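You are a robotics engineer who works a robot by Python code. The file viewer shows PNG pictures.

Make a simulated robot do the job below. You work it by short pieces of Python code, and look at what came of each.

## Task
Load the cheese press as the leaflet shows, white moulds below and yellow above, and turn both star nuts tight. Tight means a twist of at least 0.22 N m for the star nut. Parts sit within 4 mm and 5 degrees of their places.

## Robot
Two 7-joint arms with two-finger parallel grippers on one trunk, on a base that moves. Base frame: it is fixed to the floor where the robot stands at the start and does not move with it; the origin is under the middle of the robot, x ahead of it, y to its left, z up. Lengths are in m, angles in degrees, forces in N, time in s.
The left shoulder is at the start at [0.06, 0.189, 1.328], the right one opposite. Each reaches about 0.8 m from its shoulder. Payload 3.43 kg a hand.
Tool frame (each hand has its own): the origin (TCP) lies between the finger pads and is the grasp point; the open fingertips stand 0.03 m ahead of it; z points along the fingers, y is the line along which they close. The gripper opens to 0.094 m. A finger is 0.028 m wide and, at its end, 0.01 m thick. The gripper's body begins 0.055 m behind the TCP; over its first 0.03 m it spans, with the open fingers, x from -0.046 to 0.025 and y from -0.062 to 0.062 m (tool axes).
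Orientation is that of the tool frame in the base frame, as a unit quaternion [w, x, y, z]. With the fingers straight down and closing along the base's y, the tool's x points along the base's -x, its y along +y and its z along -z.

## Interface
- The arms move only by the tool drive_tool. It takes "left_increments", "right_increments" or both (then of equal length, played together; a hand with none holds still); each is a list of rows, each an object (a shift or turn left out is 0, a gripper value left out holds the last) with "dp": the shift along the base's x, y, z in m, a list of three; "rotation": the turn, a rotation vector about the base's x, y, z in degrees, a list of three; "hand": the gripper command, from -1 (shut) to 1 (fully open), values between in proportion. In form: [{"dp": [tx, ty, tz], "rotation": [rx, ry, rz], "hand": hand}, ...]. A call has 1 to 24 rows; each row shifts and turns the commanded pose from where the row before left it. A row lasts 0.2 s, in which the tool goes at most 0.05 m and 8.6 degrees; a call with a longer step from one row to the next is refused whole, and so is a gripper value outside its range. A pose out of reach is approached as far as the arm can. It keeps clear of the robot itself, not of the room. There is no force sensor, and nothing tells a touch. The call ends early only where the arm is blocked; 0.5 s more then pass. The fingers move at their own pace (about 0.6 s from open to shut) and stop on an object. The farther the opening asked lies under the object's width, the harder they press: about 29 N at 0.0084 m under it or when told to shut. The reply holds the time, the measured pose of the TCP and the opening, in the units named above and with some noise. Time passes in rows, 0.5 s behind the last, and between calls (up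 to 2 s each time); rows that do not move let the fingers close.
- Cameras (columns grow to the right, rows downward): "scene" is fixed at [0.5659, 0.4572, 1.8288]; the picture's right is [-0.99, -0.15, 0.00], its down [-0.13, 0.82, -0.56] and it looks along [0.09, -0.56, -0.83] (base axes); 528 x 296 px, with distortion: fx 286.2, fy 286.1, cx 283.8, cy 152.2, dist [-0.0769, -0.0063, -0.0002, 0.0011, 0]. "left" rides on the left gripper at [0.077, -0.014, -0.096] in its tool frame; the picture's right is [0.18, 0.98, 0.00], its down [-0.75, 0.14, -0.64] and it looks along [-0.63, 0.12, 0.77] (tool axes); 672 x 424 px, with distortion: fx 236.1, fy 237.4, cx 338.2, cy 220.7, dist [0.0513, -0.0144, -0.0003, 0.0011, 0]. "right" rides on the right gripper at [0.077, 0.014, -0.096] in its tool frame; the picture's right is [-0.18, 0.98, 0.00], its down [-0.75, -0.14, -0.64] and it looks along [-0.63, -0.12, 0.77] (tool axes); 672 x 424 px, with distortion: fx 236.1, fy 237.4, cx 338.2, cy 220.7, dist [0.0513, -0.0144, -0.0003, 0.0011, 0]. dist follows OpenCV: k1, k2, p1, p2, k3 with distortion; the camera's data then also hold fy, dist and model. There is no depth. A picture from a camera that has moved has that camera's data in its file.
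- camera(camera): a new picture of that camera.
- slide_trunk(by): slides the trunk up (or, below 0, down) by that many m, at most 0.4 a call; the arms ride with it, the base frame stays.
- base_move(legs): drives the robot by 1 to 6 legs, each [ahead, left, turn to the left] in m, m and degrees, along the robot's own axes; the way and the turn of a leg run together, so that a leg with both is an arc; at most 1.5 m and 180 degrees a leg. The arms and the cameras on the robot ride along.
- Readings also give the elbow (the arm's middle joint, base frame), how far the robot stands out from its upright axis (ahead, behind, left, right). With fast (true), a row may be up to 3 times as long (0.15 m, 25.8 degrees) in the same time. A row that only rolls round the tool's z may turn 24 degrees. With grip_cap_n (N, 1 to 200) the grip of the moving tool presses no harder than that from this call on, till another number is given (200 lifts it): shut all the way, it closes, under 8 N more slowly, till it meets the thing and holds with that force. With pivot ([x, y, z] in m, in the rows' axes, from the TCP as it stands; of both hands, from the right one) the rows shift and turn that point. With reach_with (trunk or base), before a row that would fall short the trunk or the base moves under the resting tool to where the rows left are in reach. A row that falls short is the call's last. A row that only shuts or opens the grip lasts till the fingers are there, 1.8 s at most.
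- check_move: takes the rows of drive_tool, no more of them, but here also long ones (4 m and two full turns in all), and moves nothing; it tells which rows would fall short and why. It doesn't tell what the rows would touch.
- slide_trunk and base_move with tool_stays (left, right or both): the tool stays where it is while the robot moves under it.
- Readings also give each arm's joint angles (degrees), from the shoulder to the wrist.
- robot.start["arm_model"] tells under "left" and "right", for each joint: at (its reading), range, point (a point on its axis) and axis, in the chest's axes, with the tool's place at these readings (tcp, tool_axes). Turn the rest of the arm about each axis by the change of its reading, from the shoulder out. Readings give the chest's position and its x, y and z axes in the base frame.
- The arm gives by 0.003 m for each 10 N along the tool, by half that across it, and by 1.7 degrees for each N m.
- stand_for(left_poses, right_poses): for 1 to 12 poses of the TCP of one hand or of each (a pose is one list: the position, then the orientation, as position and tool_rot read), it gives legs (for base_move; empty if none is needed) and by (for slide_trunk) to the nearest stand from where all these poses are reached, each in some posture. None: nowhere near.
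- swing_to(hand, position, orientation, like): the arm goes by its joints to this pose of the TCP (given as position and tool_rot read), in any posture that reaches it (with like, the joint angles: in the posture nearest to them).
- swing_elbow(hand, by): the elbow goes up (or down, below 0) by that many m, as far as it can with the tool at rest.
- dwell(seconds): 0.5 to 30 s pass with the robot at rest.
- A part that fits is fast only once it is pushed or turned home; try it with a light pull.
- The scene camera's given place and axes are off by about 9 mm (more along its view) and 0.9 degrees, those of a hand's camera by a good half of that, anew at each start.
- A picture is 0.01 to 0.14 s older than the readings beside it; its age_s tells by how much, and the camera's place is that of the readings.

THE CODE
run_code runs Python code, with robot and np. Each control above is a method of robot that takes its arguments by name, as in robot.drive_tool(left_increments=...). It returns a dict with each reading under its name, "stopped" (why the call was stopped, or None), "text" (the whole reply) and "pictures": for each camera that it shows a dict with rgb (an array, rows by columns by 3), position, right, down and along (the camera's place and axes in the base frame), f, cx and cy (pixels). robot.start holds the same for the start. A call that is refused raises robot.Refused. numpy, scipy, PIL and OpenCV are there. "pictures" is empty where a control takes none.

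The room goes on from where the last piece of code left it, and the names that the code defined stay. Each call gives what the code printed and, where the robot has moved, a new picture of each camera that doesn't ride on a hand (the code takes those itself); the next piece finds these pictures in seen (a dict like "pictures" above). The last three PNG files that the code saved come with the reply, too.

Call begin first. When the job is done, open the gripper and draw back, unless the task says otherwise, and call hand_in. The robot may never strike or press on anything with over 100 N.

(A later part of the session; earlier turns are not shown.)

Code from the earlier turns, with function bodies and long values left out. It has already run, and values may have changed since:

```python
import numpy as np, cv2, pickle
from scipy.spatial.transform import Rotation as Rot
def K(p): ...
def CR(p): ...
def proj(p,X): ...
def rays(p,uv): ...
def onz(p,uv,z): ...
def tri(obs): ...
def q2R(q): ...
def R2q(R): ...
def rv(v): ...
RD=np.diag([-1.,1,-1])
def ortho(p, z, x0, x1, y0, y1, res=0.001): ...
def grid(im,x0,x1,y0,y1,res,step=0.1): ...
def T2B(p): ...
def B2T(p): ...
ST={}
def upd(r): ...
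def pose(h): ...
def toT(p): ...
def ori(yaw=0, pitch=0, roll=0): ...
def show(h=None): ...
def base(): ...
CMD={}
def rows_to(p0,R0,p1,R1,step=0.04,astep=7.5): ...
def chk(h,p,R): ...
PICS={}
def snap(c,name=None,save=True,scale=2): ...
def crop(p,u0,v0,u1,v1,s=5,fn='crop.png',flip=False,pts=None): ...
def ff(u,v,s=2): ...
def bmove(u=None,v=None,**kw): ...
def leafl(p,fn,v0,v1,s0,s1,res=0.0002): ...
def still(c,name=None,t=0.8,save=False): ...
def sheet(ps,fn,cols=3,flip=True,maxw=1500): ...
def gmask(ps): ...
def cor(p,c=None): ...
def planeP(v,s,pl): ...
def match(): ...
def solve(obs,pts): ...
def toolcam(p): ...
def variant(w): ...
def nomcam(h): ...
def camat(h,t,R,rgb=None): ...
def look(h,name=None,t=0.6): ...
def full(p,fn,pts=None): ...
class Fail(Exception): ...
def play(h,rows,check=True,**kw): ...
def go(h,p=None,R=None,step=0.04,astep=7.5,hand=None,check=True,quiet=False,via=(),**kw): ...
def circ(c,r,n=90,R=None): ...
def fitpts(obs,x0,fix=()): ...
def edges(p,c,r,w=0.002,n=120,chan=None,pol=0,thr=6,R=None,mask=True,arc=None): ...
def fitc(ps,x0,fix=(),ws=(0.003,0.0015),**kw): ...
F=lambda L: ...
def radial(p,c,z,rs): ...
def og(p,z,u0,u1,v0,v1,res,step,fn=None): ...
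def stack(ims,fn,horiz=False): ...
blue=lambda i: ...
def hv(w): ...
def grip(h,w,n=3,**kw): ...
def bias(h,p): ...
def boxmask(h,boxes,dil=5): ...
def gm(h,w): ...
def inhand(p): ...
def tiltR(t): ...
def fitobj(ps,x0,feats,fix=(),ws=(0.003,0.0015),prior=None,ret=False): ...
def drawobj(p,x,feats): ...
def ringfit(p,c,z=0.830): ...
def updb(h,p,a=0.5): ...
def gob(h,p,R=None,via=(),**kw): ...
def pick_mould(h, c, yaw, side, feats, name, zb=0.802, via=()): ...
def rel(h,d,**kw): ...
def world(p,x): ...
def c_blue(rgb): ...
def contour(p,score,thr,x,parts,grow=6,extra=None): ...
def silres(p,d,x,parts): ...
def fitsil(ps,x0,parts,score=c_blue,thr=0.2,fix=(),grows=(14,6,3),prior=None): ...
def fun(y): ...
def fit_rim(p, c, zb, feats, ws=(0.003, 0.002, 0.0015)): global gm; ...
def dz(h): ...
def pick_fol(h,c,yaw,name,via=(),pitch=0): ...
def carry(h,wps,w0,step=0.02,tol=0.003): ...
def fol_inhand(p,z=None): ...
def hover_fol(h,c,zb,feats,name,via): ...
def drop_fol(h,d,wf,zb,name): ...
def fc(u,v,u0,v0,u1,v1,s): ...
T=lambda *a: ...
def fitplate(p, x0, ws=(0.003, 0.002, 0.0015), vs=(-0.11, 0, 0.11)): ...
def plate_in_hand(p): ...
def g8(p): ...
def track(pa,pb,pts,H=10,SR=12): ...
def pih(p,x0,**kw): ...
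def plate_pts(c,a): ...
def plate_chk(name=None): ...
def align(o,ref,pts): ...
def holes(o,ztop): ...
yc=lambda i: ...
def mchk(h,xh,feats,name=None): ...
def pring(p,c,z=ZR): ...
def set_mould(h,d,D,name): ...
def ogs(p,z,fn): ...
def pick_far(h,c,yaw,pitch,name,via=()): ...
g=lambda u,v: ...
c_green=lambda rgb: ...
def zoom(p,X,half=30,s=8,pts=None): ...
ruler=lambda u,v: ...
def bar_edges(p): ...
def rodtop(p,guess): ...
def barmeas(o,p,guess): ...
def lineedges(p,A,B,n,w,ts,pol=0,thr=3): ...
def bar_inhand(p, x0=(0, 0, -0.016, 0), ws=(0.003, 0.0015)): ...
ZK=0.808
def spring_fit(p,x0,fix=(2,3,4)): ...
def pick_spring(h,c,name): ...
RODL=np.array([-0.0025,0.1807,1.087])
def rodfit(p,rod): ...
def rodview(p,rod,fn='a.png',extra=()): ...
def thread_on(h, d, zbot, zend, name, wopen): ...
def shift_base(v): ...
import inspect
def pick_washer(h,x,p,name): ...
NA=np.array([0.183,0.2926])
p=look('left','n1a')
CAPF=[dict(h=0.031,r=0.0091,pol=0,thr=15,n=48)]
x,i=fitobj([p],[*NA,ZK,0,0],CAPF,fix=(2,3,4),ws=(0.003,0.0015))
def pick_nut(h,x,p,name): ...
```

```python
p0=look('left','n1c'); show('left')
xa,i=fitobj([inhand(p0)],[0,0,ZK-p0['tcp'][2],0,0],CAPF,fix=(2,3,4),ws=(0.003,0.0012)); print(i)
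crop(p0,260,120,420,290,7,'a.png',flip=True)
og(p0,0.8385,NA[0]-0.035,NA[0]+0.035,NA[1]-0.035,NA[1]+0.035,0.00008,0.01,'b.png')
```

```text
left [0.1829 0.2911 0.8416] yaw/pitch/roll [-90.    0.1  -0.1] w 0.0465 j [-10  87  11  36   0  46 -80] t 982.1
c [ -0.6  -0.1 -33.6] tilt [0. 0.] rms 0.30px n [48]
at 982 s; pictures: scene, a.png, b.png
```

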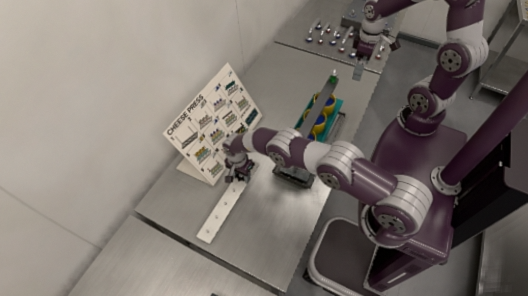

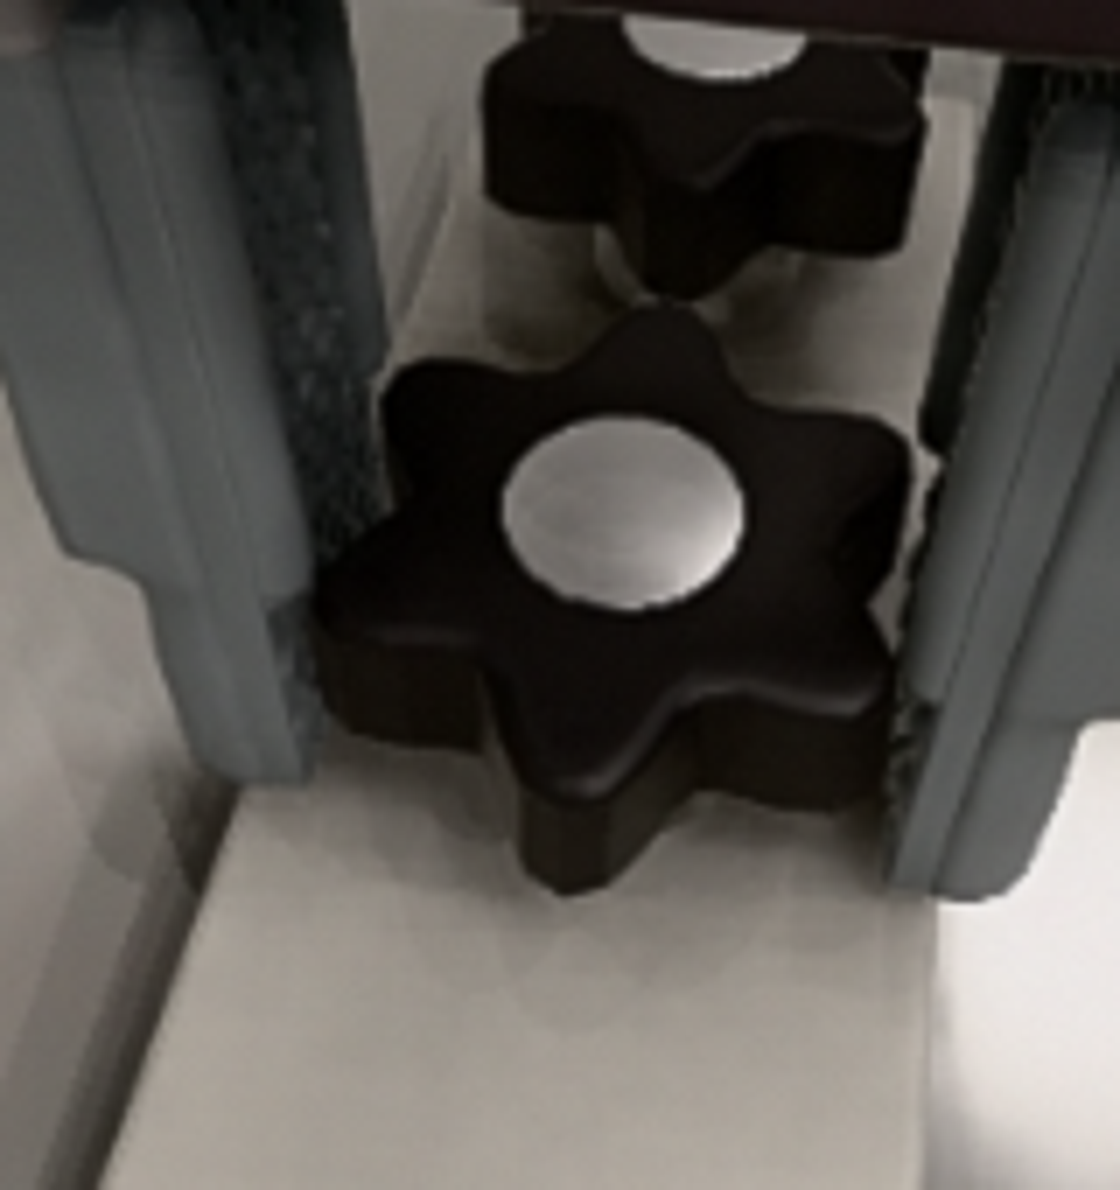

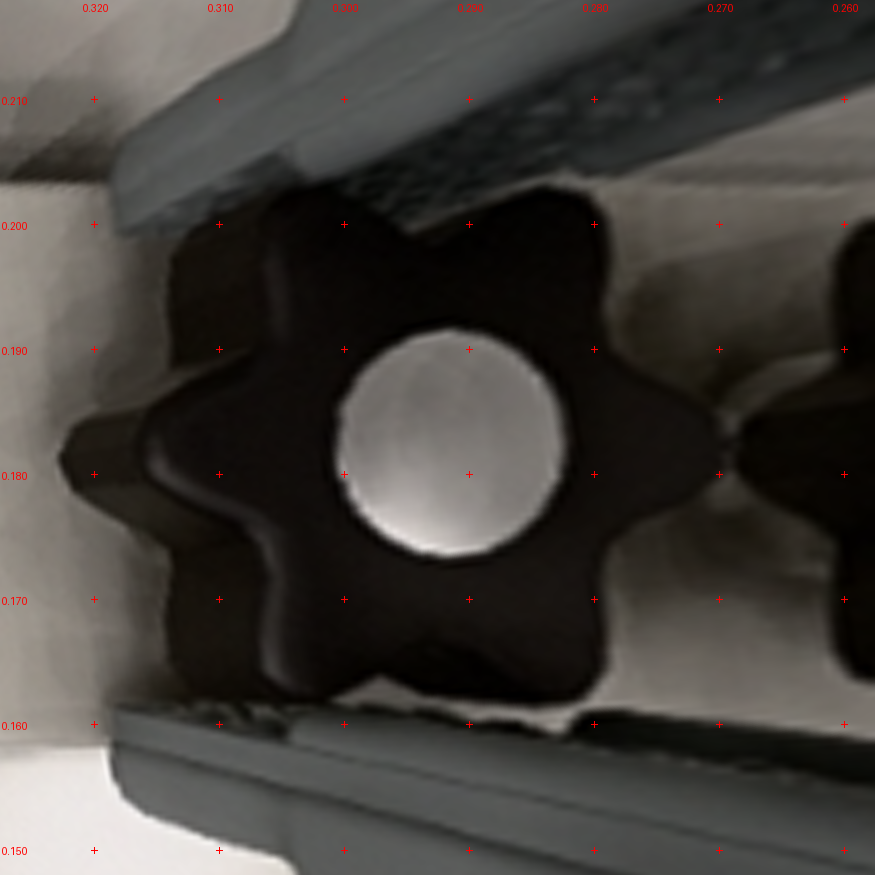

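```python
h='left'
rel(h,[0,0,0.005],step=0.002,quiet=True); dz(h)
q=look(h,'n1c2'); xb,i=fitobj([inhand(q)],xa,CAPF,fix=(2,3,4),ws=(0.004,0.0012)); print(i,q['w'],q['tcp'])
if abs(xb[0]-xa[0])<0.001:
    rel(h,[0,0,0.028],step=0.005,quiet=True); dz(h)
p1=look(h,'n1d'); xh,i=fitobj([inhand(p1)],xa,CAPF,fix=(2,3,4),ws=(0.003,0.0012)); print(i,p1['w']); w=p1['w']
stack([crop(q,270,110,410,280,5,None,flip=True,pts=drawobj(inhand(q),xh,CAPF)) for q in(p0,p1)],'a.png',True)
```

```text
rel. err mm [ 0.  -1.1  0.6] z 0.8488
c [ -0.6  -0.1 -33.6] tilt [0. 0.] rms 0.28px n [48] 0.0465 [0.1823 0.2921 0.8484]
   rel. err mm [-0.8 -1.5 -0.9] z 0.8753
c [ -0.6  -0.1 -33.6] tilt [0. 0.] rms 0.28px n [48] 0.0465
at 986 s; pictures: scene, a.png
```

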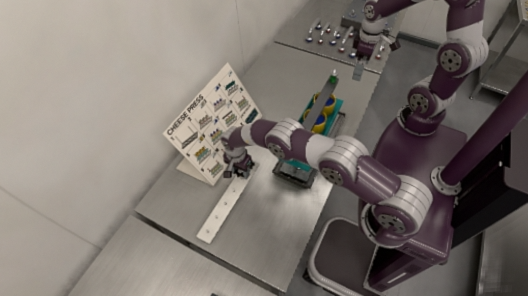

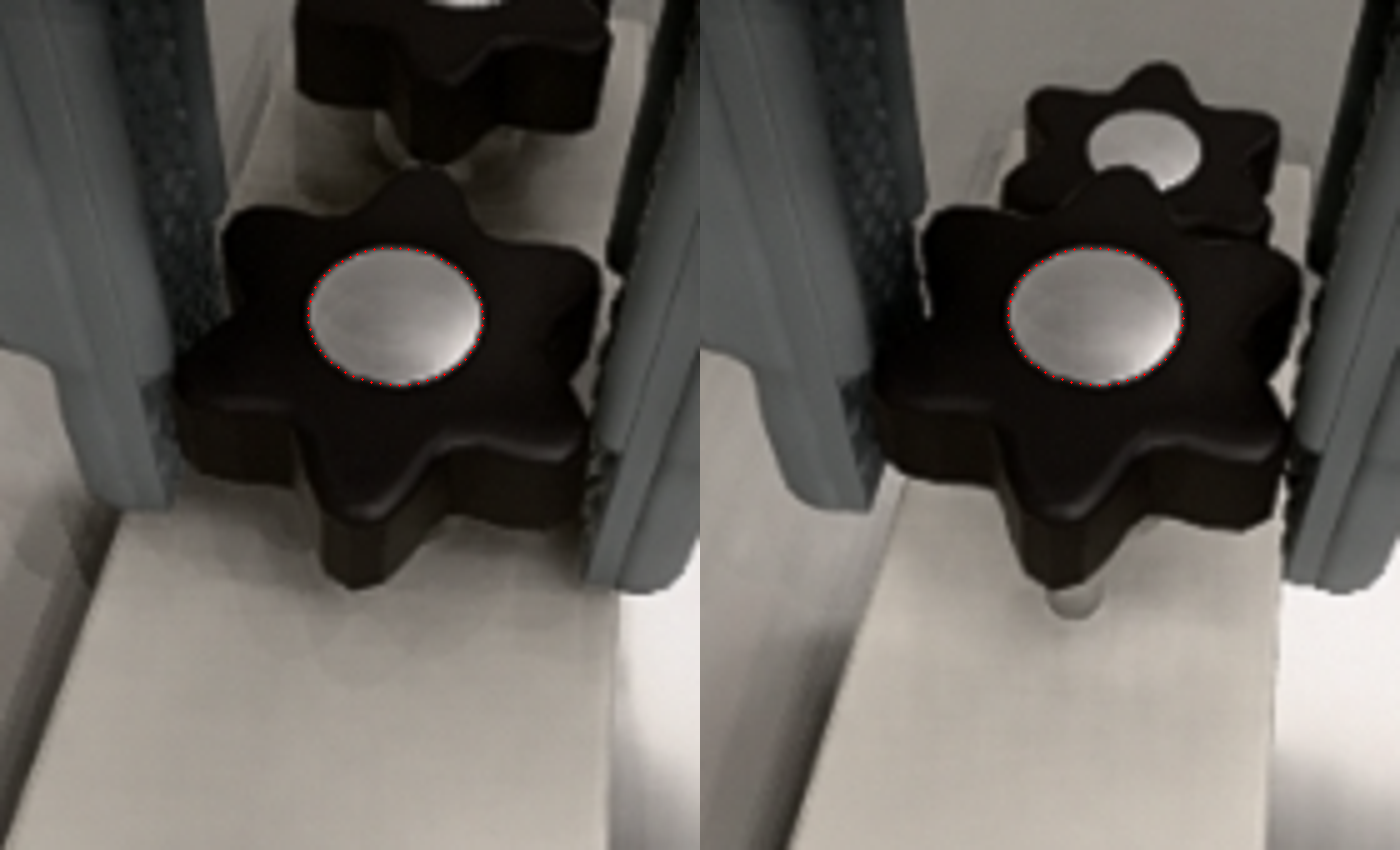

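```python
carry('left',[([0.17,0.30,0.94],ori(-90,0)),([0.09,0.34,1.06],ori(-20,0)),([0.02,0.28,1.175],ori(0,0)),([RODL[0],RODL[1],1.175],ori(0,0))],w)
p=look('left','n1e'); updb('left',p,0.8); show()
xh2,i=fitobj([inhand(p)],xh,CAPF,fix=(2,3,4),ws=(0.002,0.0012)); print('nut',i)
xr,i=rodfit(p,RODL); print('rod',i); print('tcp',p['tcp'],'nut world',world(p,xh2))
stack([rodview(p,xr[:3],None),crop(p,280,130,410,290,6,None,flip=True,pts=drawobj(inhand(p),xh2,CAPF))],'a.png',True)
for y in (120,135,140,-180,-195):
    pass
```

```text
carried, width 0.0465
left [-0.0018  0.1801  1.1744] yaw/pitch/roll [-0.4 -0.2 -0. ] w 0.0465 j [-31  14  23  91   0  52  32] t 994.1
right [-0.109  -0.1204  1.1921] yaw/pitch/roll [0.6 0.1 0.2] w 0.0942 j [ 29  -6  18 122   0  45 -30] t 994.1
nut c [ -0.6  -0.1 -33.6] tilt [0. 0.] rms 0.25px n [48]
rod c [  -1.1  181.3 1087. ] tilt [0. 0.] rms 0.56px n [47]
tcp [-0.0026  0.1796  1.1752] nut world [-0.0033  0.1795  1.1416]
at 994 s; pictures: scene, a.png
```

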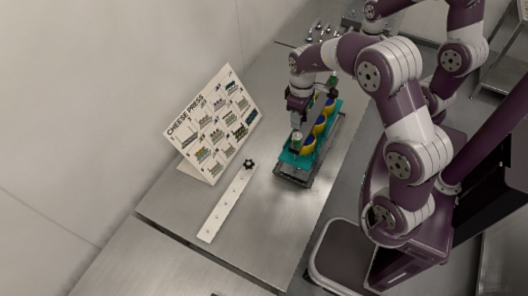

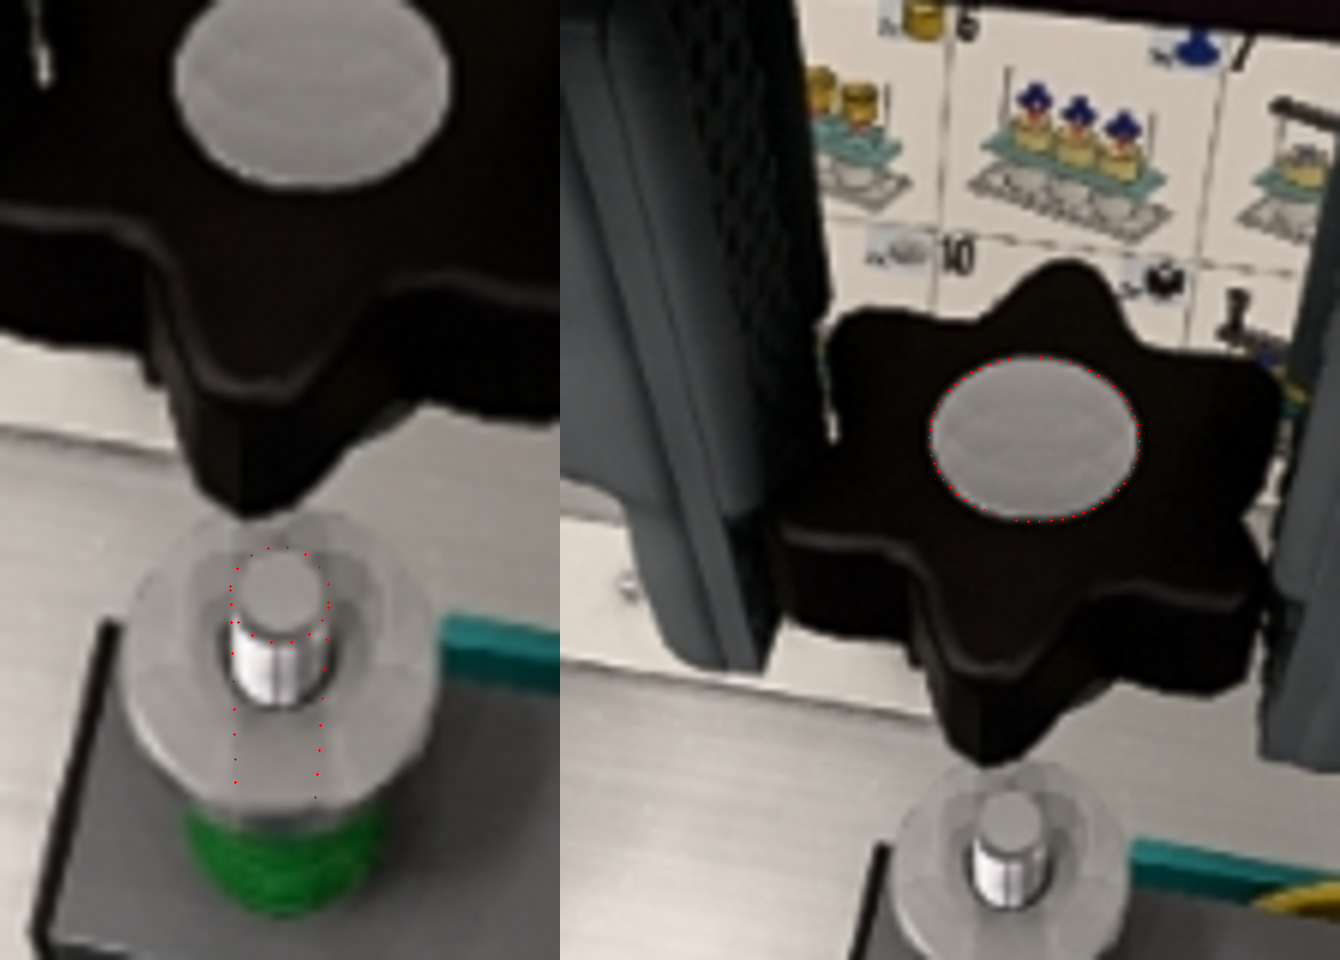

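```python
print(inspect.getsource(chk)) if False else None
T=np.array([RODL[0],RODL[1],1.08])
for q,o in [([-0.10,0.02,1.04],(0,0)),([-0.10,0.0,1.04],(10,0)),([-0.09,0.0,1.05],(20,10)),([-0.08,0.01,1.06],(30,20)),([-0.06,0.02,1.08],(45,25))]:
    R=ori(*o); c=camat('right',np.array(q),R,p['rgb']); print(q,o,'cam',np.round(c['position'],3),'px',np.round(proj(c,T)[0]),'px/mm',np.round(np.linalg.norm(proj(c,T+[0,0,0.001])[0]-proj(c,T)[0]),2)); print('   ',chk('right',np.array(q),R))
print({k:v for k,v in ST.items() if 'elbow' in k or 'chest' in k})
```

```text
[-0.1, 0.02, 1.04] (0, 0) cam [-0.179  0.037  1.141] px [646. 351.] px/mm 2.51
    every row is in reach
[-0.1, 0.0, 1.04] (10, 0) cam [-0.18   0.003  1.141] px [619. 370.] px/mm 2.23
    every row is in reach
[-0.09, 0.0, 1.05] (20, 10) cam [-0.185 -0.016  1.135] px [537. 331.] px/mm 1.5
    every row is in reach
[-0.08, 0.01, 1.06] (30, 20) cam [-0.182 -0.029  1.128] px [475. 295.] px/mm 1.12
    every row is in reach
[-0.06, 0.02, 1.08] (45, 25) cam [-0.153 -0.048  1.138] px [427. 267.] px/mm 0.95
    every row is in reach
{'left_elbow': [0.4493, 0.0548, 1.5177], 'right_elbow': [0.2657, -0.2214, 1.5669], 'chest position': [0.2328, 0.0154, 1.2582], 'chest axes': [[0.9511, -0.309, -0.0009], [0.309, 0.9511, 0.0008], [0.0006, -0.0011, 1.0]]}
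at 994 s; pictures: scene
```

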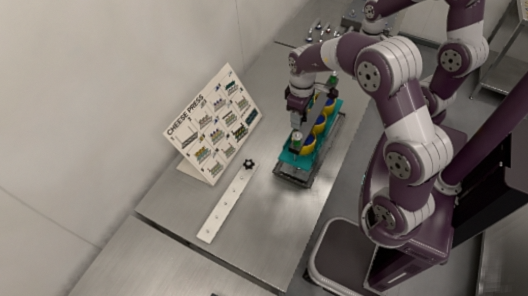

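```python
go('right',[-0.112,0.01,1.02],ori(4,0),via=[([-0.112,-0.05,1.10],ori(0,0))],hand=hv(0.02))
RL=np.array([-0.0015,0.1811])
d=RL-world(p,xh2)[:2]; print(d)
rel('left',[d[0],d[1],0],quiet=True); rel('left',[0,0,1.128-p['tcp'][2]],step=0.008,quiet=True)
p=look('left','n1f'); updb('left',p,0.8); print(p['tcp'],world(p,xh2)); o=look('right','o1',t=0); show()
def side(o,rod,fn=None,z0=1.015,z1=1.135,half=0.04,res=0.00015,grid=True):
    # view on the upright plane through the rod that faces the camera
    c=np.array([rod[0],rod[1],0]); d=c-o['position']; d[2]=0; d/=np.linalg.norm(d); r=np.array([d[1],-d[0],0])
    s=np.arange(-half,half,res); z=np.arange(z1,z0,-res); S,Z=np.meshgrid(s,z)
    X=c+S[...,None]*r+Z[...,None]*np.array([0,0,1]); uv=proj(o,X.reshape(-1,3)).reshape(*S.shape,2).astype(np.float32)
    im=cv2.remap(o['rgb'],uv[...,0],uv[...,1],cv2.INTER_CUBIC)
    im=(255*(im/255.)**0.7).astype(np.uint8); im=np.ascontiguousarray(im)
    if grid:
        for zz in np.arange(np.ceil(z0*100)/100,z1,0.01):
            y=int(round((z1-zz)/res)); cv2.line(im,(0,y),(14,y),(255,0,0),1); cv2.putText(im,'%.2f'%zz,(16,y+4),0,0.4,(255,0,0),1); cv2.circle(im,(int(half/res),y),1,(255,0,0),-1)
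    from PIL import Image
    I=Image.fromarray(im)
    if fn: I.save(fn)
    return I
full(o,'b.png'); side(o,RL,'a.png',res=0.00012)
```

```text
right [-0.1119  0.0111  1.0188] yaw/pitch/roll [ 3.8 -0.1 -0. ] w 0.0197 j [ -1  10  40 125  -1   5  -3] t 996.4
   err mm [ 0.1  1.1 -1.2] deg 0.3
[0.0018 0.0016]
[-0.0009  0.1809  1.1275] [-0.0016  0.1808  1.094 ]
left [-0.0002  0.1815  1.1271] yaw/pitch/roll [-0.4 -0.2 -0. ] w 0.0465 j [-31  17  26  92   0  44  31] t 999.1
right [-0.1117  0.0109  1.0187] yaw/pitch/roll [ 3.8 -0.1  0.1] w 0.0197 j [ -1  10  40 125  -1   5  -3] t 999.1
at 999 s; pictures: scene, b.png, a.png
```

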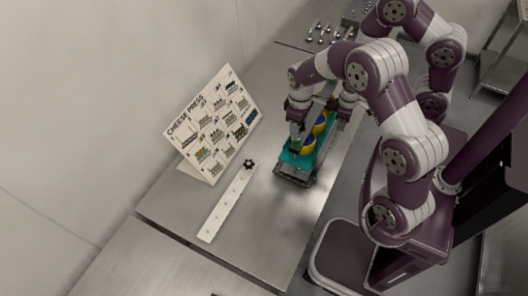

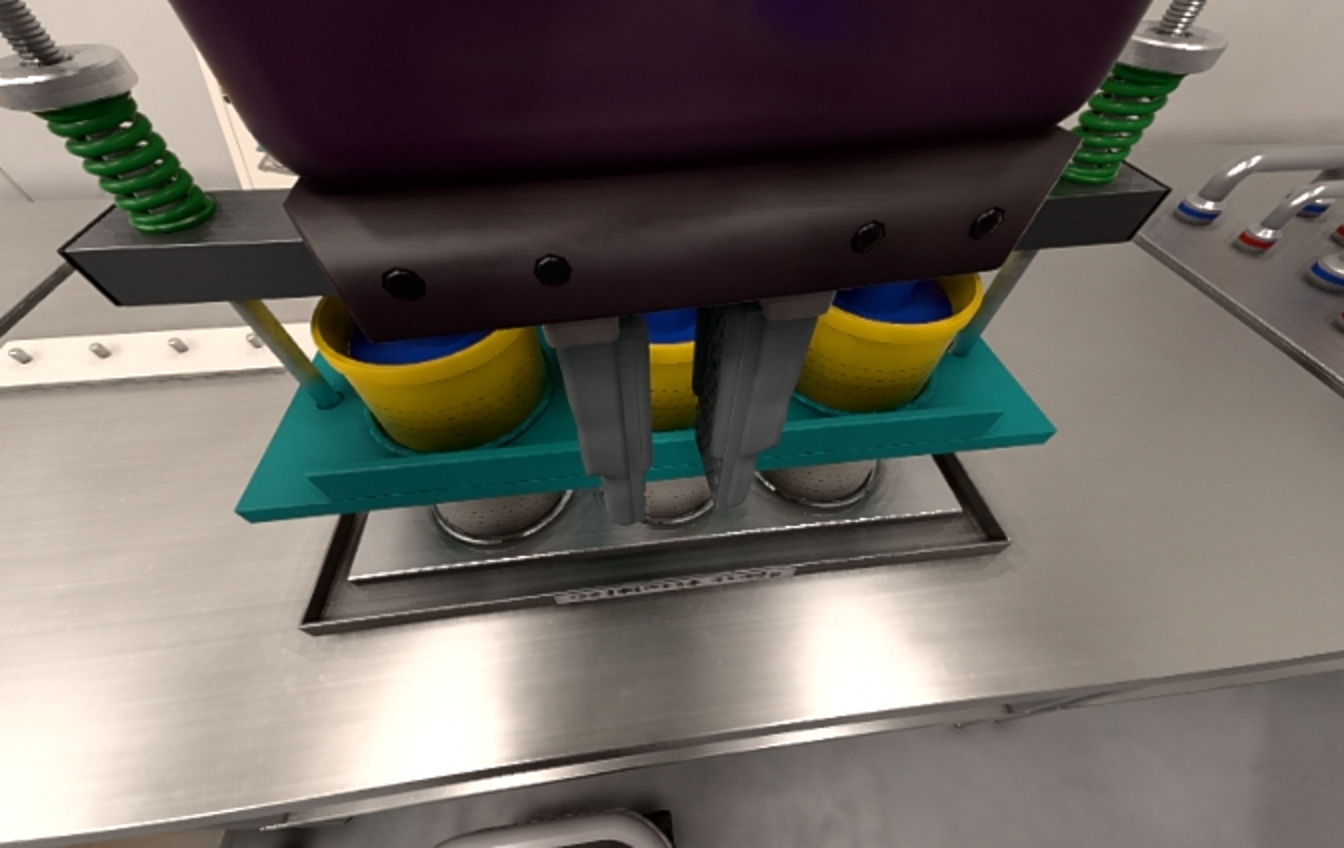

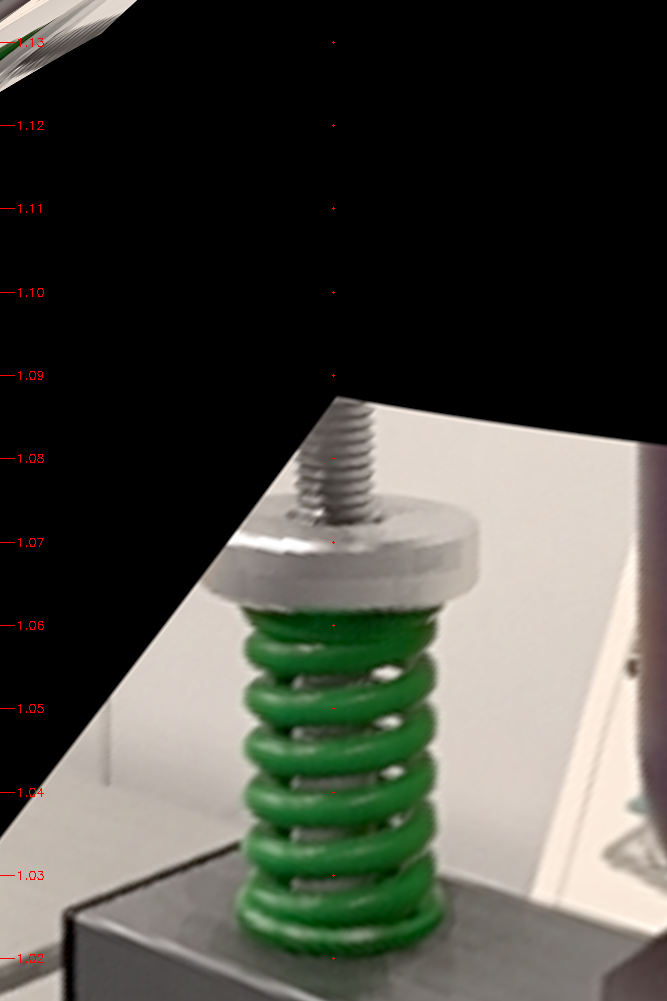

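```python
for q,o_ in [([-0.10,0.03,1.04],(10,12)),([-0.10,0.03,1.04],(8,16)),([-0.095,0.02,1.045],(10,20))]:
    R=ori(*o_); c=camat('right',np.array(q),R,p['rgb']); print(q,o_,np.round(c['position'],3),np.round(proj(c,np.array([[0,0.18,1.125],[0,0.18,1.08],[-0.02,0.2,1.11],[0.02,0.16,1.11]]))).tolist())
go('right',[-0.10,0.025,1.04],ori(9,15))
o=look('right','o2'); full(o,'b.png'); side(o,RL,'a.png',res=0.00012)
```

```text
[-0.1, 0.03, 1.04] (10, 12) [-0.199  0.03   1.122] [[578.0, 411.0], [537.0, 333.0], [620.0, 378.0], [516.0, 385.0]]
[-0.1, 0.03, 1.04] (8, 16) [-0.205  0.033  1.115] [[576.0, 394.0], [539.0, 320.0], [618.0, 363.0], [516.0, 369.0]]
[-0.095, 0.02, 1.045] (10, 20) [-0.205  0.018  1.113] [[568.0, 369.0], [536.0, 303.0], [610.0, 342.0], [512.0, 347.0]]
right [-0.0994  0.027   1.041 ] yaw/pitch/roll [ 9.  14.9  0. ] w 0.0197 j [ -3   6  38 135  -8 -14   1] t 1001.0
   err mm [0.6 2.  1. ] deg 0.1
at 1002 s; pictures: scene, b.png, a.png
```

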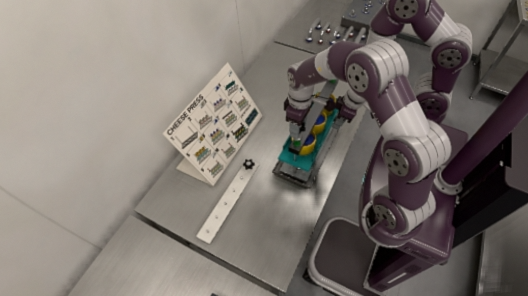

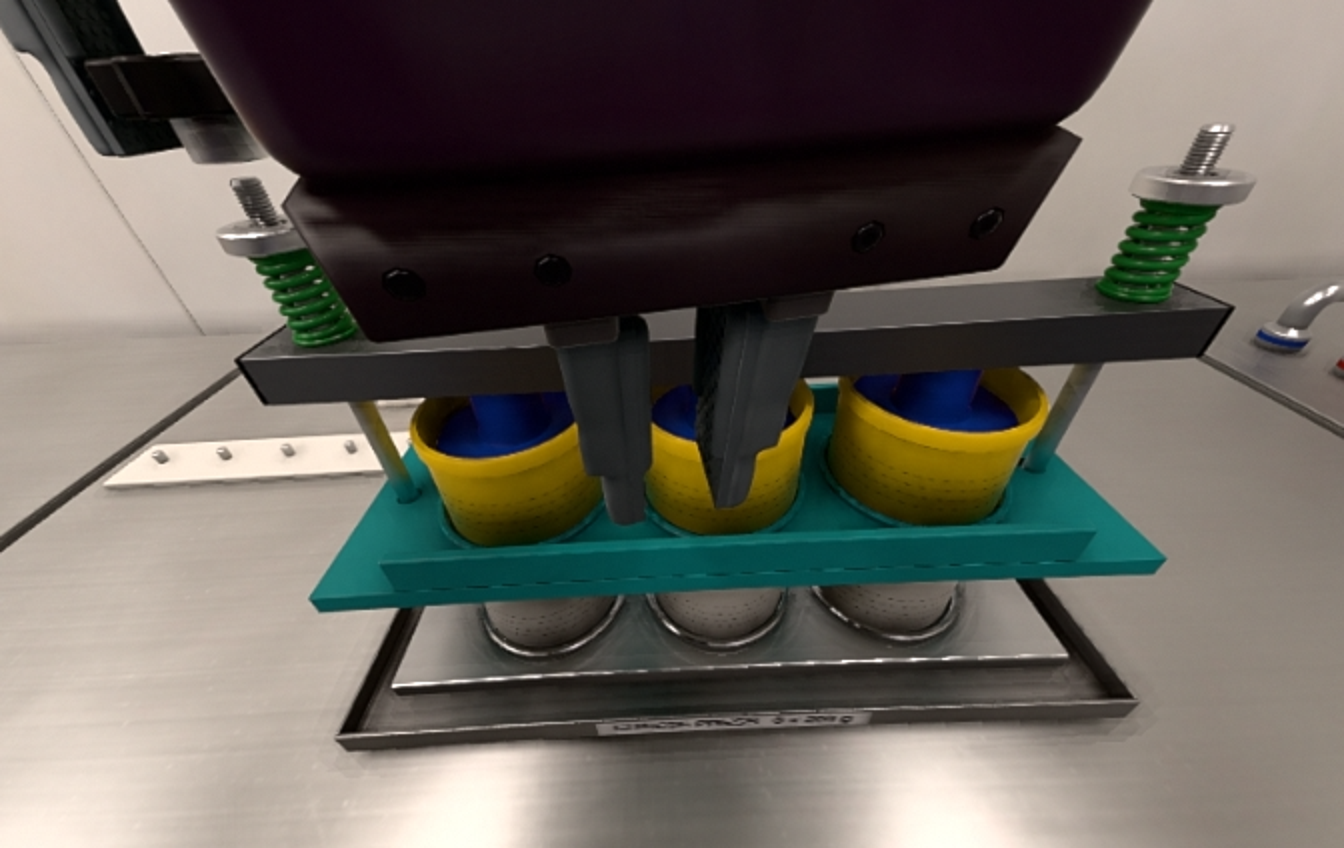

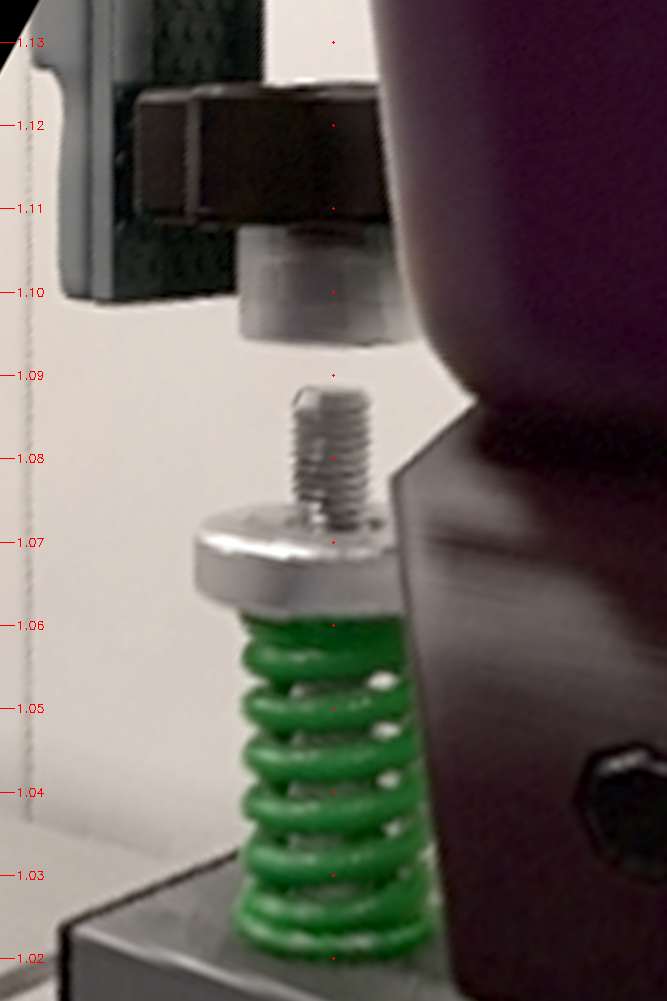

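```python
go('right',[-0.105,0.015,1.04],ori(0,17),quiet=True)
def meanpose(h,n=4):
    ps=[];Rs=[]
    for k in range(n):
        upd(robot.dwell(seconds=0.5)); a,b=pose(h); ps.append(a); Rs.append(b)
    return np.mean(ps,0),Rot.from_matrix(Rs).mean().as_matrix()
def err(h,n=4):
    a,b=meanpose(h,n); e=a-CMD[h][0]; r=Rot.from_matrix(b@CMD[h][1].T).as_rotvec(degrees=True)
    print('   pos',np.round(a*1000,1),'err mm',np.round(e*1000,1),'deg',np.round(r,2),'w',ST[h+'_gripper_width']); return a,e,r
ims=[]
err('left')
for d in (0.0055,0.002,0.002):
    rel('left',[0,0,-d],step=0.0015,quiet=True); a,e,r=err('left'); o=look('right',t=0); ims.append(side(o,RL,z0=1.055,z1=1.13,half=0.028,res=0.0001))
    if e[2]>0.0025: break
stack(ims,'a.png',True)
```

```text
pos [  -0.3  181.1 1127.2] err mm [ 0.6 -1.6  0.2] deg [-0.03  0.23 -0.41] w 0.0465
   pos [  -0.7  180.9 1122.5] err mm [ 0.2 -1.8  1. ] deg [-0.03  0.23 -0.41] w 0.0465
   pos [  -0.6  180.7 1119.6] err mm [ 0.3 -2.   0.1] deg [-0.03  0.23 -0.41] w 0.0465
   pos [  -1.9  180.3 1117.2] err mm [-1.  -2.4 -0.3] deg [-0.03  0.23 -0.41] w 0.0465
at 1013 s; pictures: scene, a.png
```

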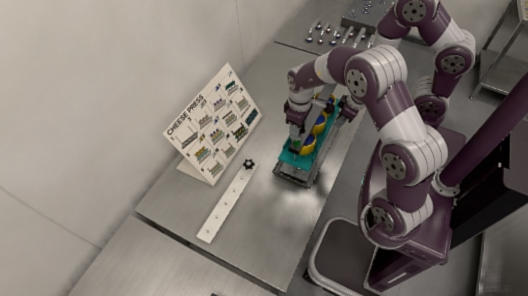

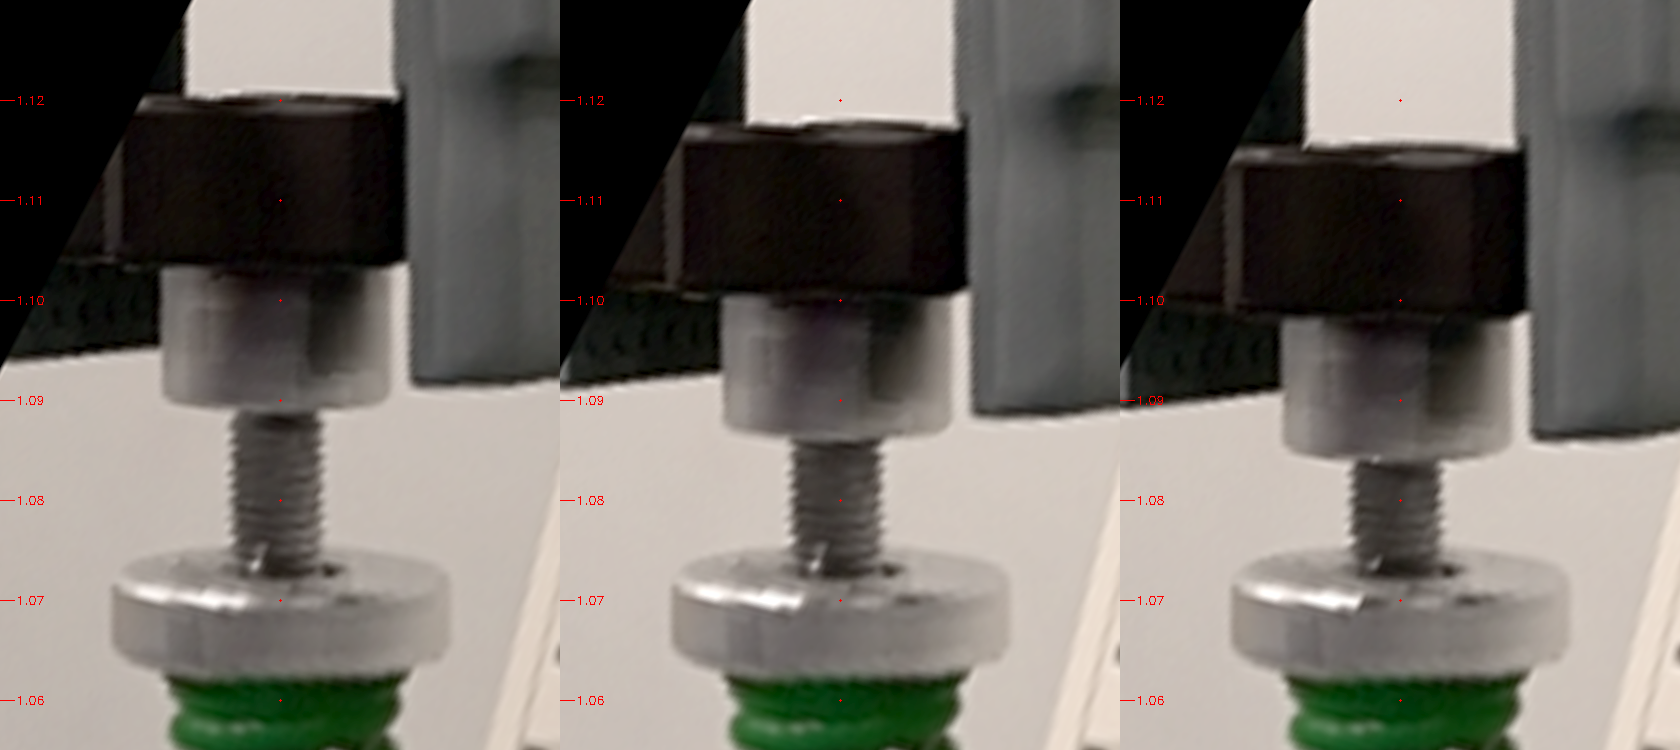

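```python
ims=[]
for d in (0.0015,0.0015,0.0015):
    rel('left',[0,0,-d],step=0.0015,quiet=True); a,e,r=err('left'); o=look('right',t=0); ims.append(side(o,RL,z0=1.055,z1=1.13,half=0.028,res=0.0001))
    if e[2]>0.0018: break
stack(ims,'a.png',True)
```

```text
pos [  -1.4  180.8 1115. ] err mm [-0.5 -1.9 -1. ] deg [-0.03  0.23 -0.41] w 0.0465
   pos [  -1.1  180.9 1115.3] err mm [-0.2 -1.9  0.8] deg [ 0.02  0.24 -0.41] w 0.0465
   pos [  -0.7  179.6 1112.6] err mm [ 0.2 -3.1 -0.4] deg [ 0.08  0.24 -0.41] w 0.0465
at 1021 s; pictures: scene, a.png
```

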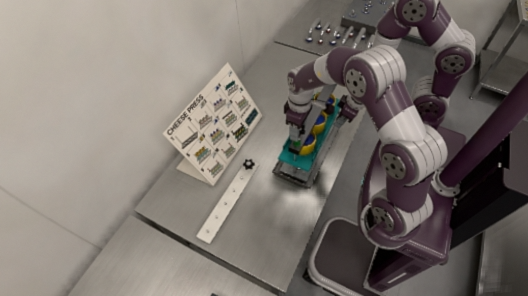

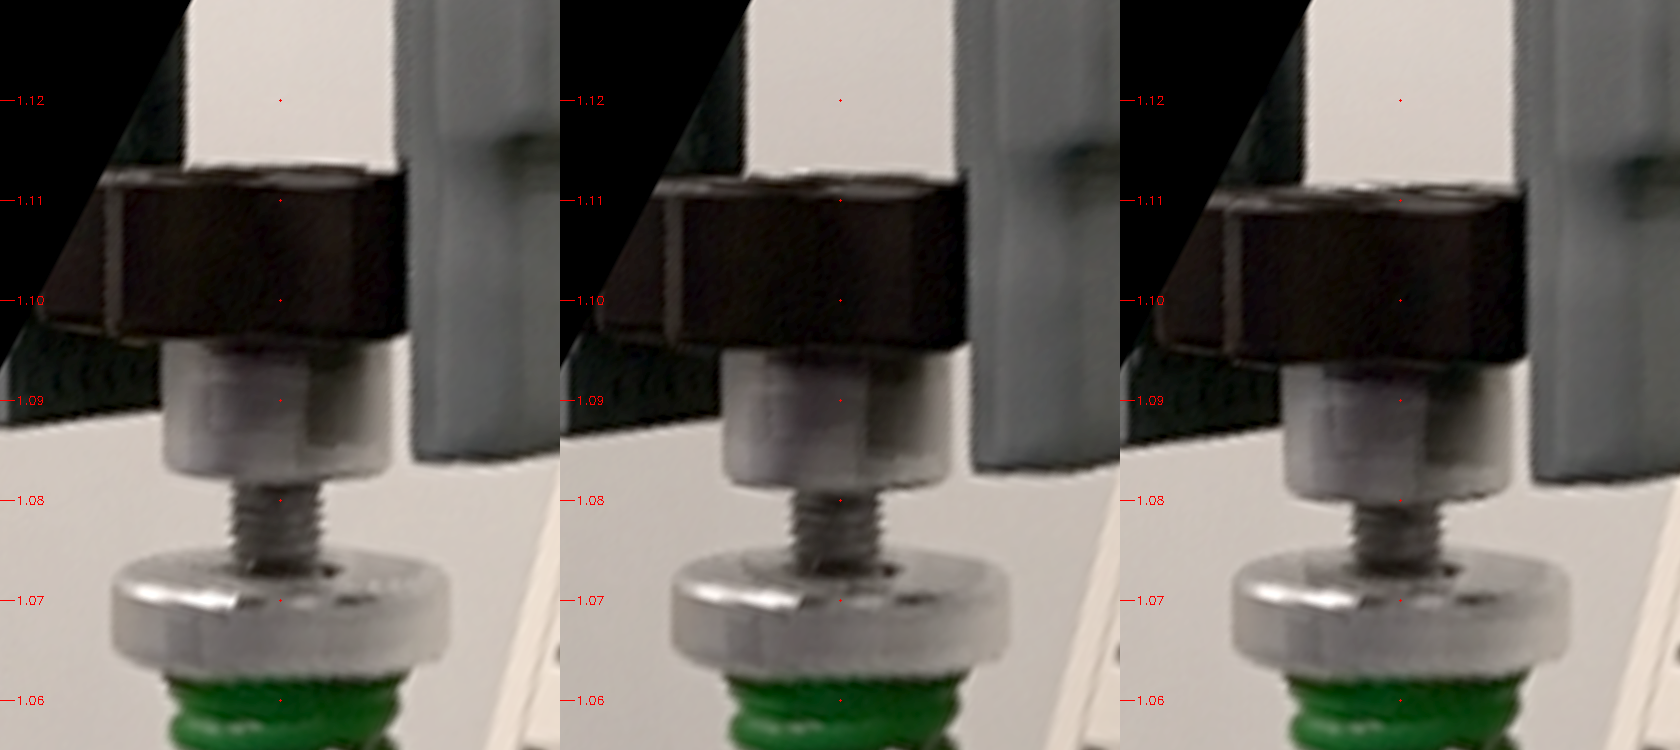

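```python
ims=[]
for d in (0.0015,0.0015,0.0015):
    rel('left',[0,0,-d],step=0.0015,quiet=True); a,e,r=err('left'); o=look('right',t=0); ims.append(side(o,RL,z0=1.055,z1=1.13,half=0.028,res=0.0001))
    if e[2]>0.0018: break
stack(ims,'a.png',True)
```

```text
pos [   0.5  180.1 1112.7] err mm [ 1.4 -2.6  1.2] deg [ 0.08  0.24 -0.41] w 0.0465
left [0.0005 0.1801 1.1127] yaw/pitch/roll [-0.4 -0.2 -0. ] w 0.0465 j [-31  16  29  90   0  44  31] t 1023.5
   err mm [ 1.4 -2.6  2.7] deg 0.5
   pos [   0.5  180.1 1112.7] err mm [ 1.4 -2.6  2.7] deg [-0.03  0.23 -0.41] w 0.0465
at 1026 s; pictures: scene, a.png
```

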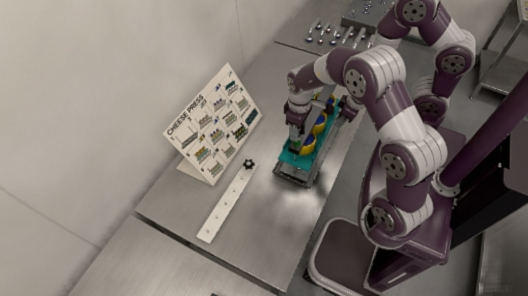

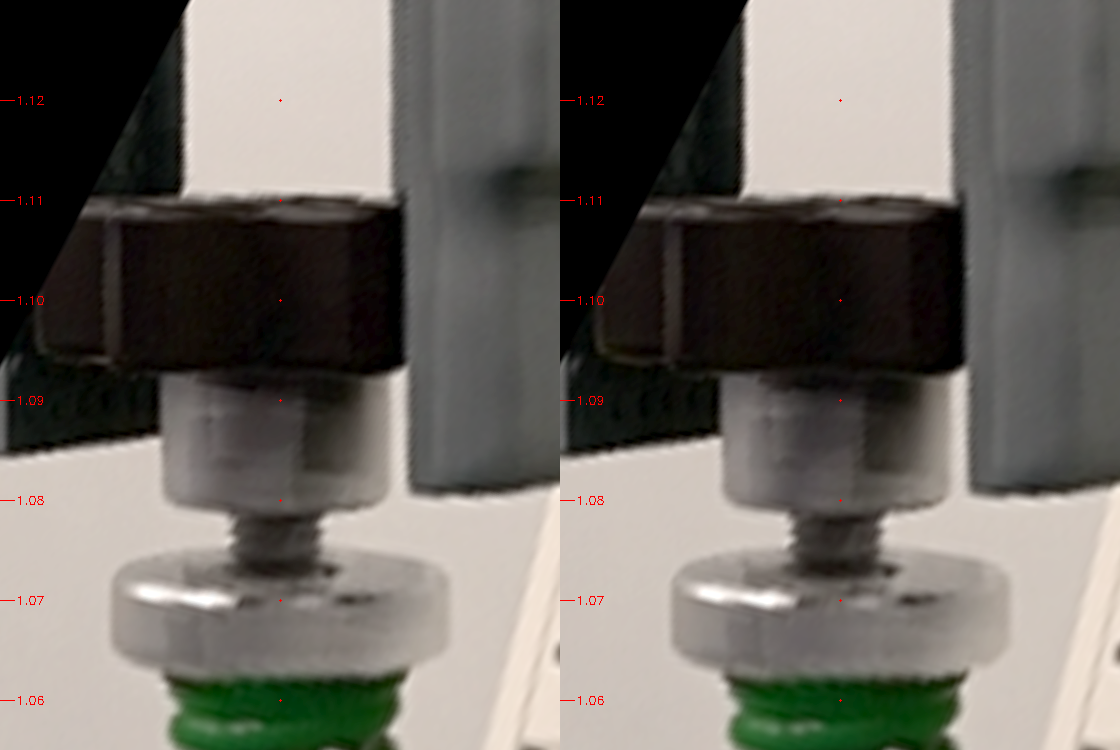

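```python
def yawof(R): 
    M=R@RD.T; return np.degrees(np.arctan2(M[1,0],M[0,0]))
def turn(h,ang,feed=0.0,off=(0,0),astep=8.0,hand=None,**kw):
    # turn about the upright axis through the point 'off' (in-hand frame), with a feed in z
    p0,R0=CMD[h]; n=int(np.ceil(abs(ang)/astep-1e-9)); o=np.array([off[0],off[1],0]); ax=p0+R0@RD@o
    rows=[]; pa,Ra=p0,R0
    for k in range(1,n+1):
        Rb=Rot.from_rotvec([0,0,np.radians(ang*k/n)]).as_matrix()@R0; pb=ax-Rb@RD@o; pb[2]=p0[2]+feed*k/n
        if np.linalg.norm(pb-pa)<1e-9: rows.append({'rotation':[0,0,ang/n]})
        else: rows+=rows_to(pa,Ra,pb,Rb,0.04,8.5)
        pa,Ra=pb,Rb
    if hand is not None: rows[0]['hand']=float(hand)
    play(h,rows,**kw); CMD[h]=(pa,Ra)
def state(h,name=None,t=0.6):
    upd(robot.dwell(seconds=t)); a,b=pose(h); e=a-CMD[h][0]; r=Rot.from_matrix(b@CMD[h][1].T).as_rotvec(degrees=True)
    print('   yaw %.1f pos'%yawof(CMD[h][1]),np.round(a*1000,1),'err',np.round(e*1000,1),'deg',np.round(r,2),'w',ST[h+'_gripper_width']); return a,e,r
print([k for k in ST.keys()]); print(yawof(ori(30,0)))
ims=[side(look('right',t=0),RL,z0=1.055,z1=1.13,half=0.028,res=0.0001)]
turn('left',-90,off=xh2[:2]); state('left'); ims.append(side(look('right',t=0),RL,z0=1.055,z1=1.13,half=0.028,res=0.0001))
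turn('left',-90,off=xh2[:2]); state('left'); ims.append(side(look('right',t=0),RL,z0=1.055,z1=1.13,half=0.028,res=0.0001))
stack(ims,'a.png',True); show('left')
p=look('left','n1g',t=0); crop(p,270,110,410,280,5,'b.png',flip=True,pts=drawobj(inhand(p),xh,CAPF))
```

```text
['stopped', 'text', 'time_s', 'left_position', 'left_tool_rot', 'left_gripper_width', 'left_joint angles', 'left_elbow', 'right_position', 'right_tool_rot', 'right_gripper_width', 'right_joint angles', 'right_elbow', 'trunk travel left (down, up)', 'robot x, y, heading', 'stands out', 'chest position', 'chest axes', 'arm_model', "left joints allow a turn about the tool's z of", "right joints allow a turn about the tool's z of", 'right hand out of reach, approached as far as the arm can']
29.999999999999996
   yaw -90.0 pos [  -0.7  181.  1112.3] err [ 0.8 -1.   2.3] deg [-0.16 -0.02  0.21] w 0.0465
   yaw -180.0 pos [  -1.4  182.2 1111.9] err [ 0.6 -0.3  1.9] deg [ 0.1   0.13 -0.29] w 0.0465
left [-0.0014  0.1822  1.1119] yaw/pitch/roll [179.7   0.1  -0.1] w 0.0465 j [ -31   16   29   90    0   44 -148] t 1032.2
at 1032 s; pictures: scene, a.png, b.png
```

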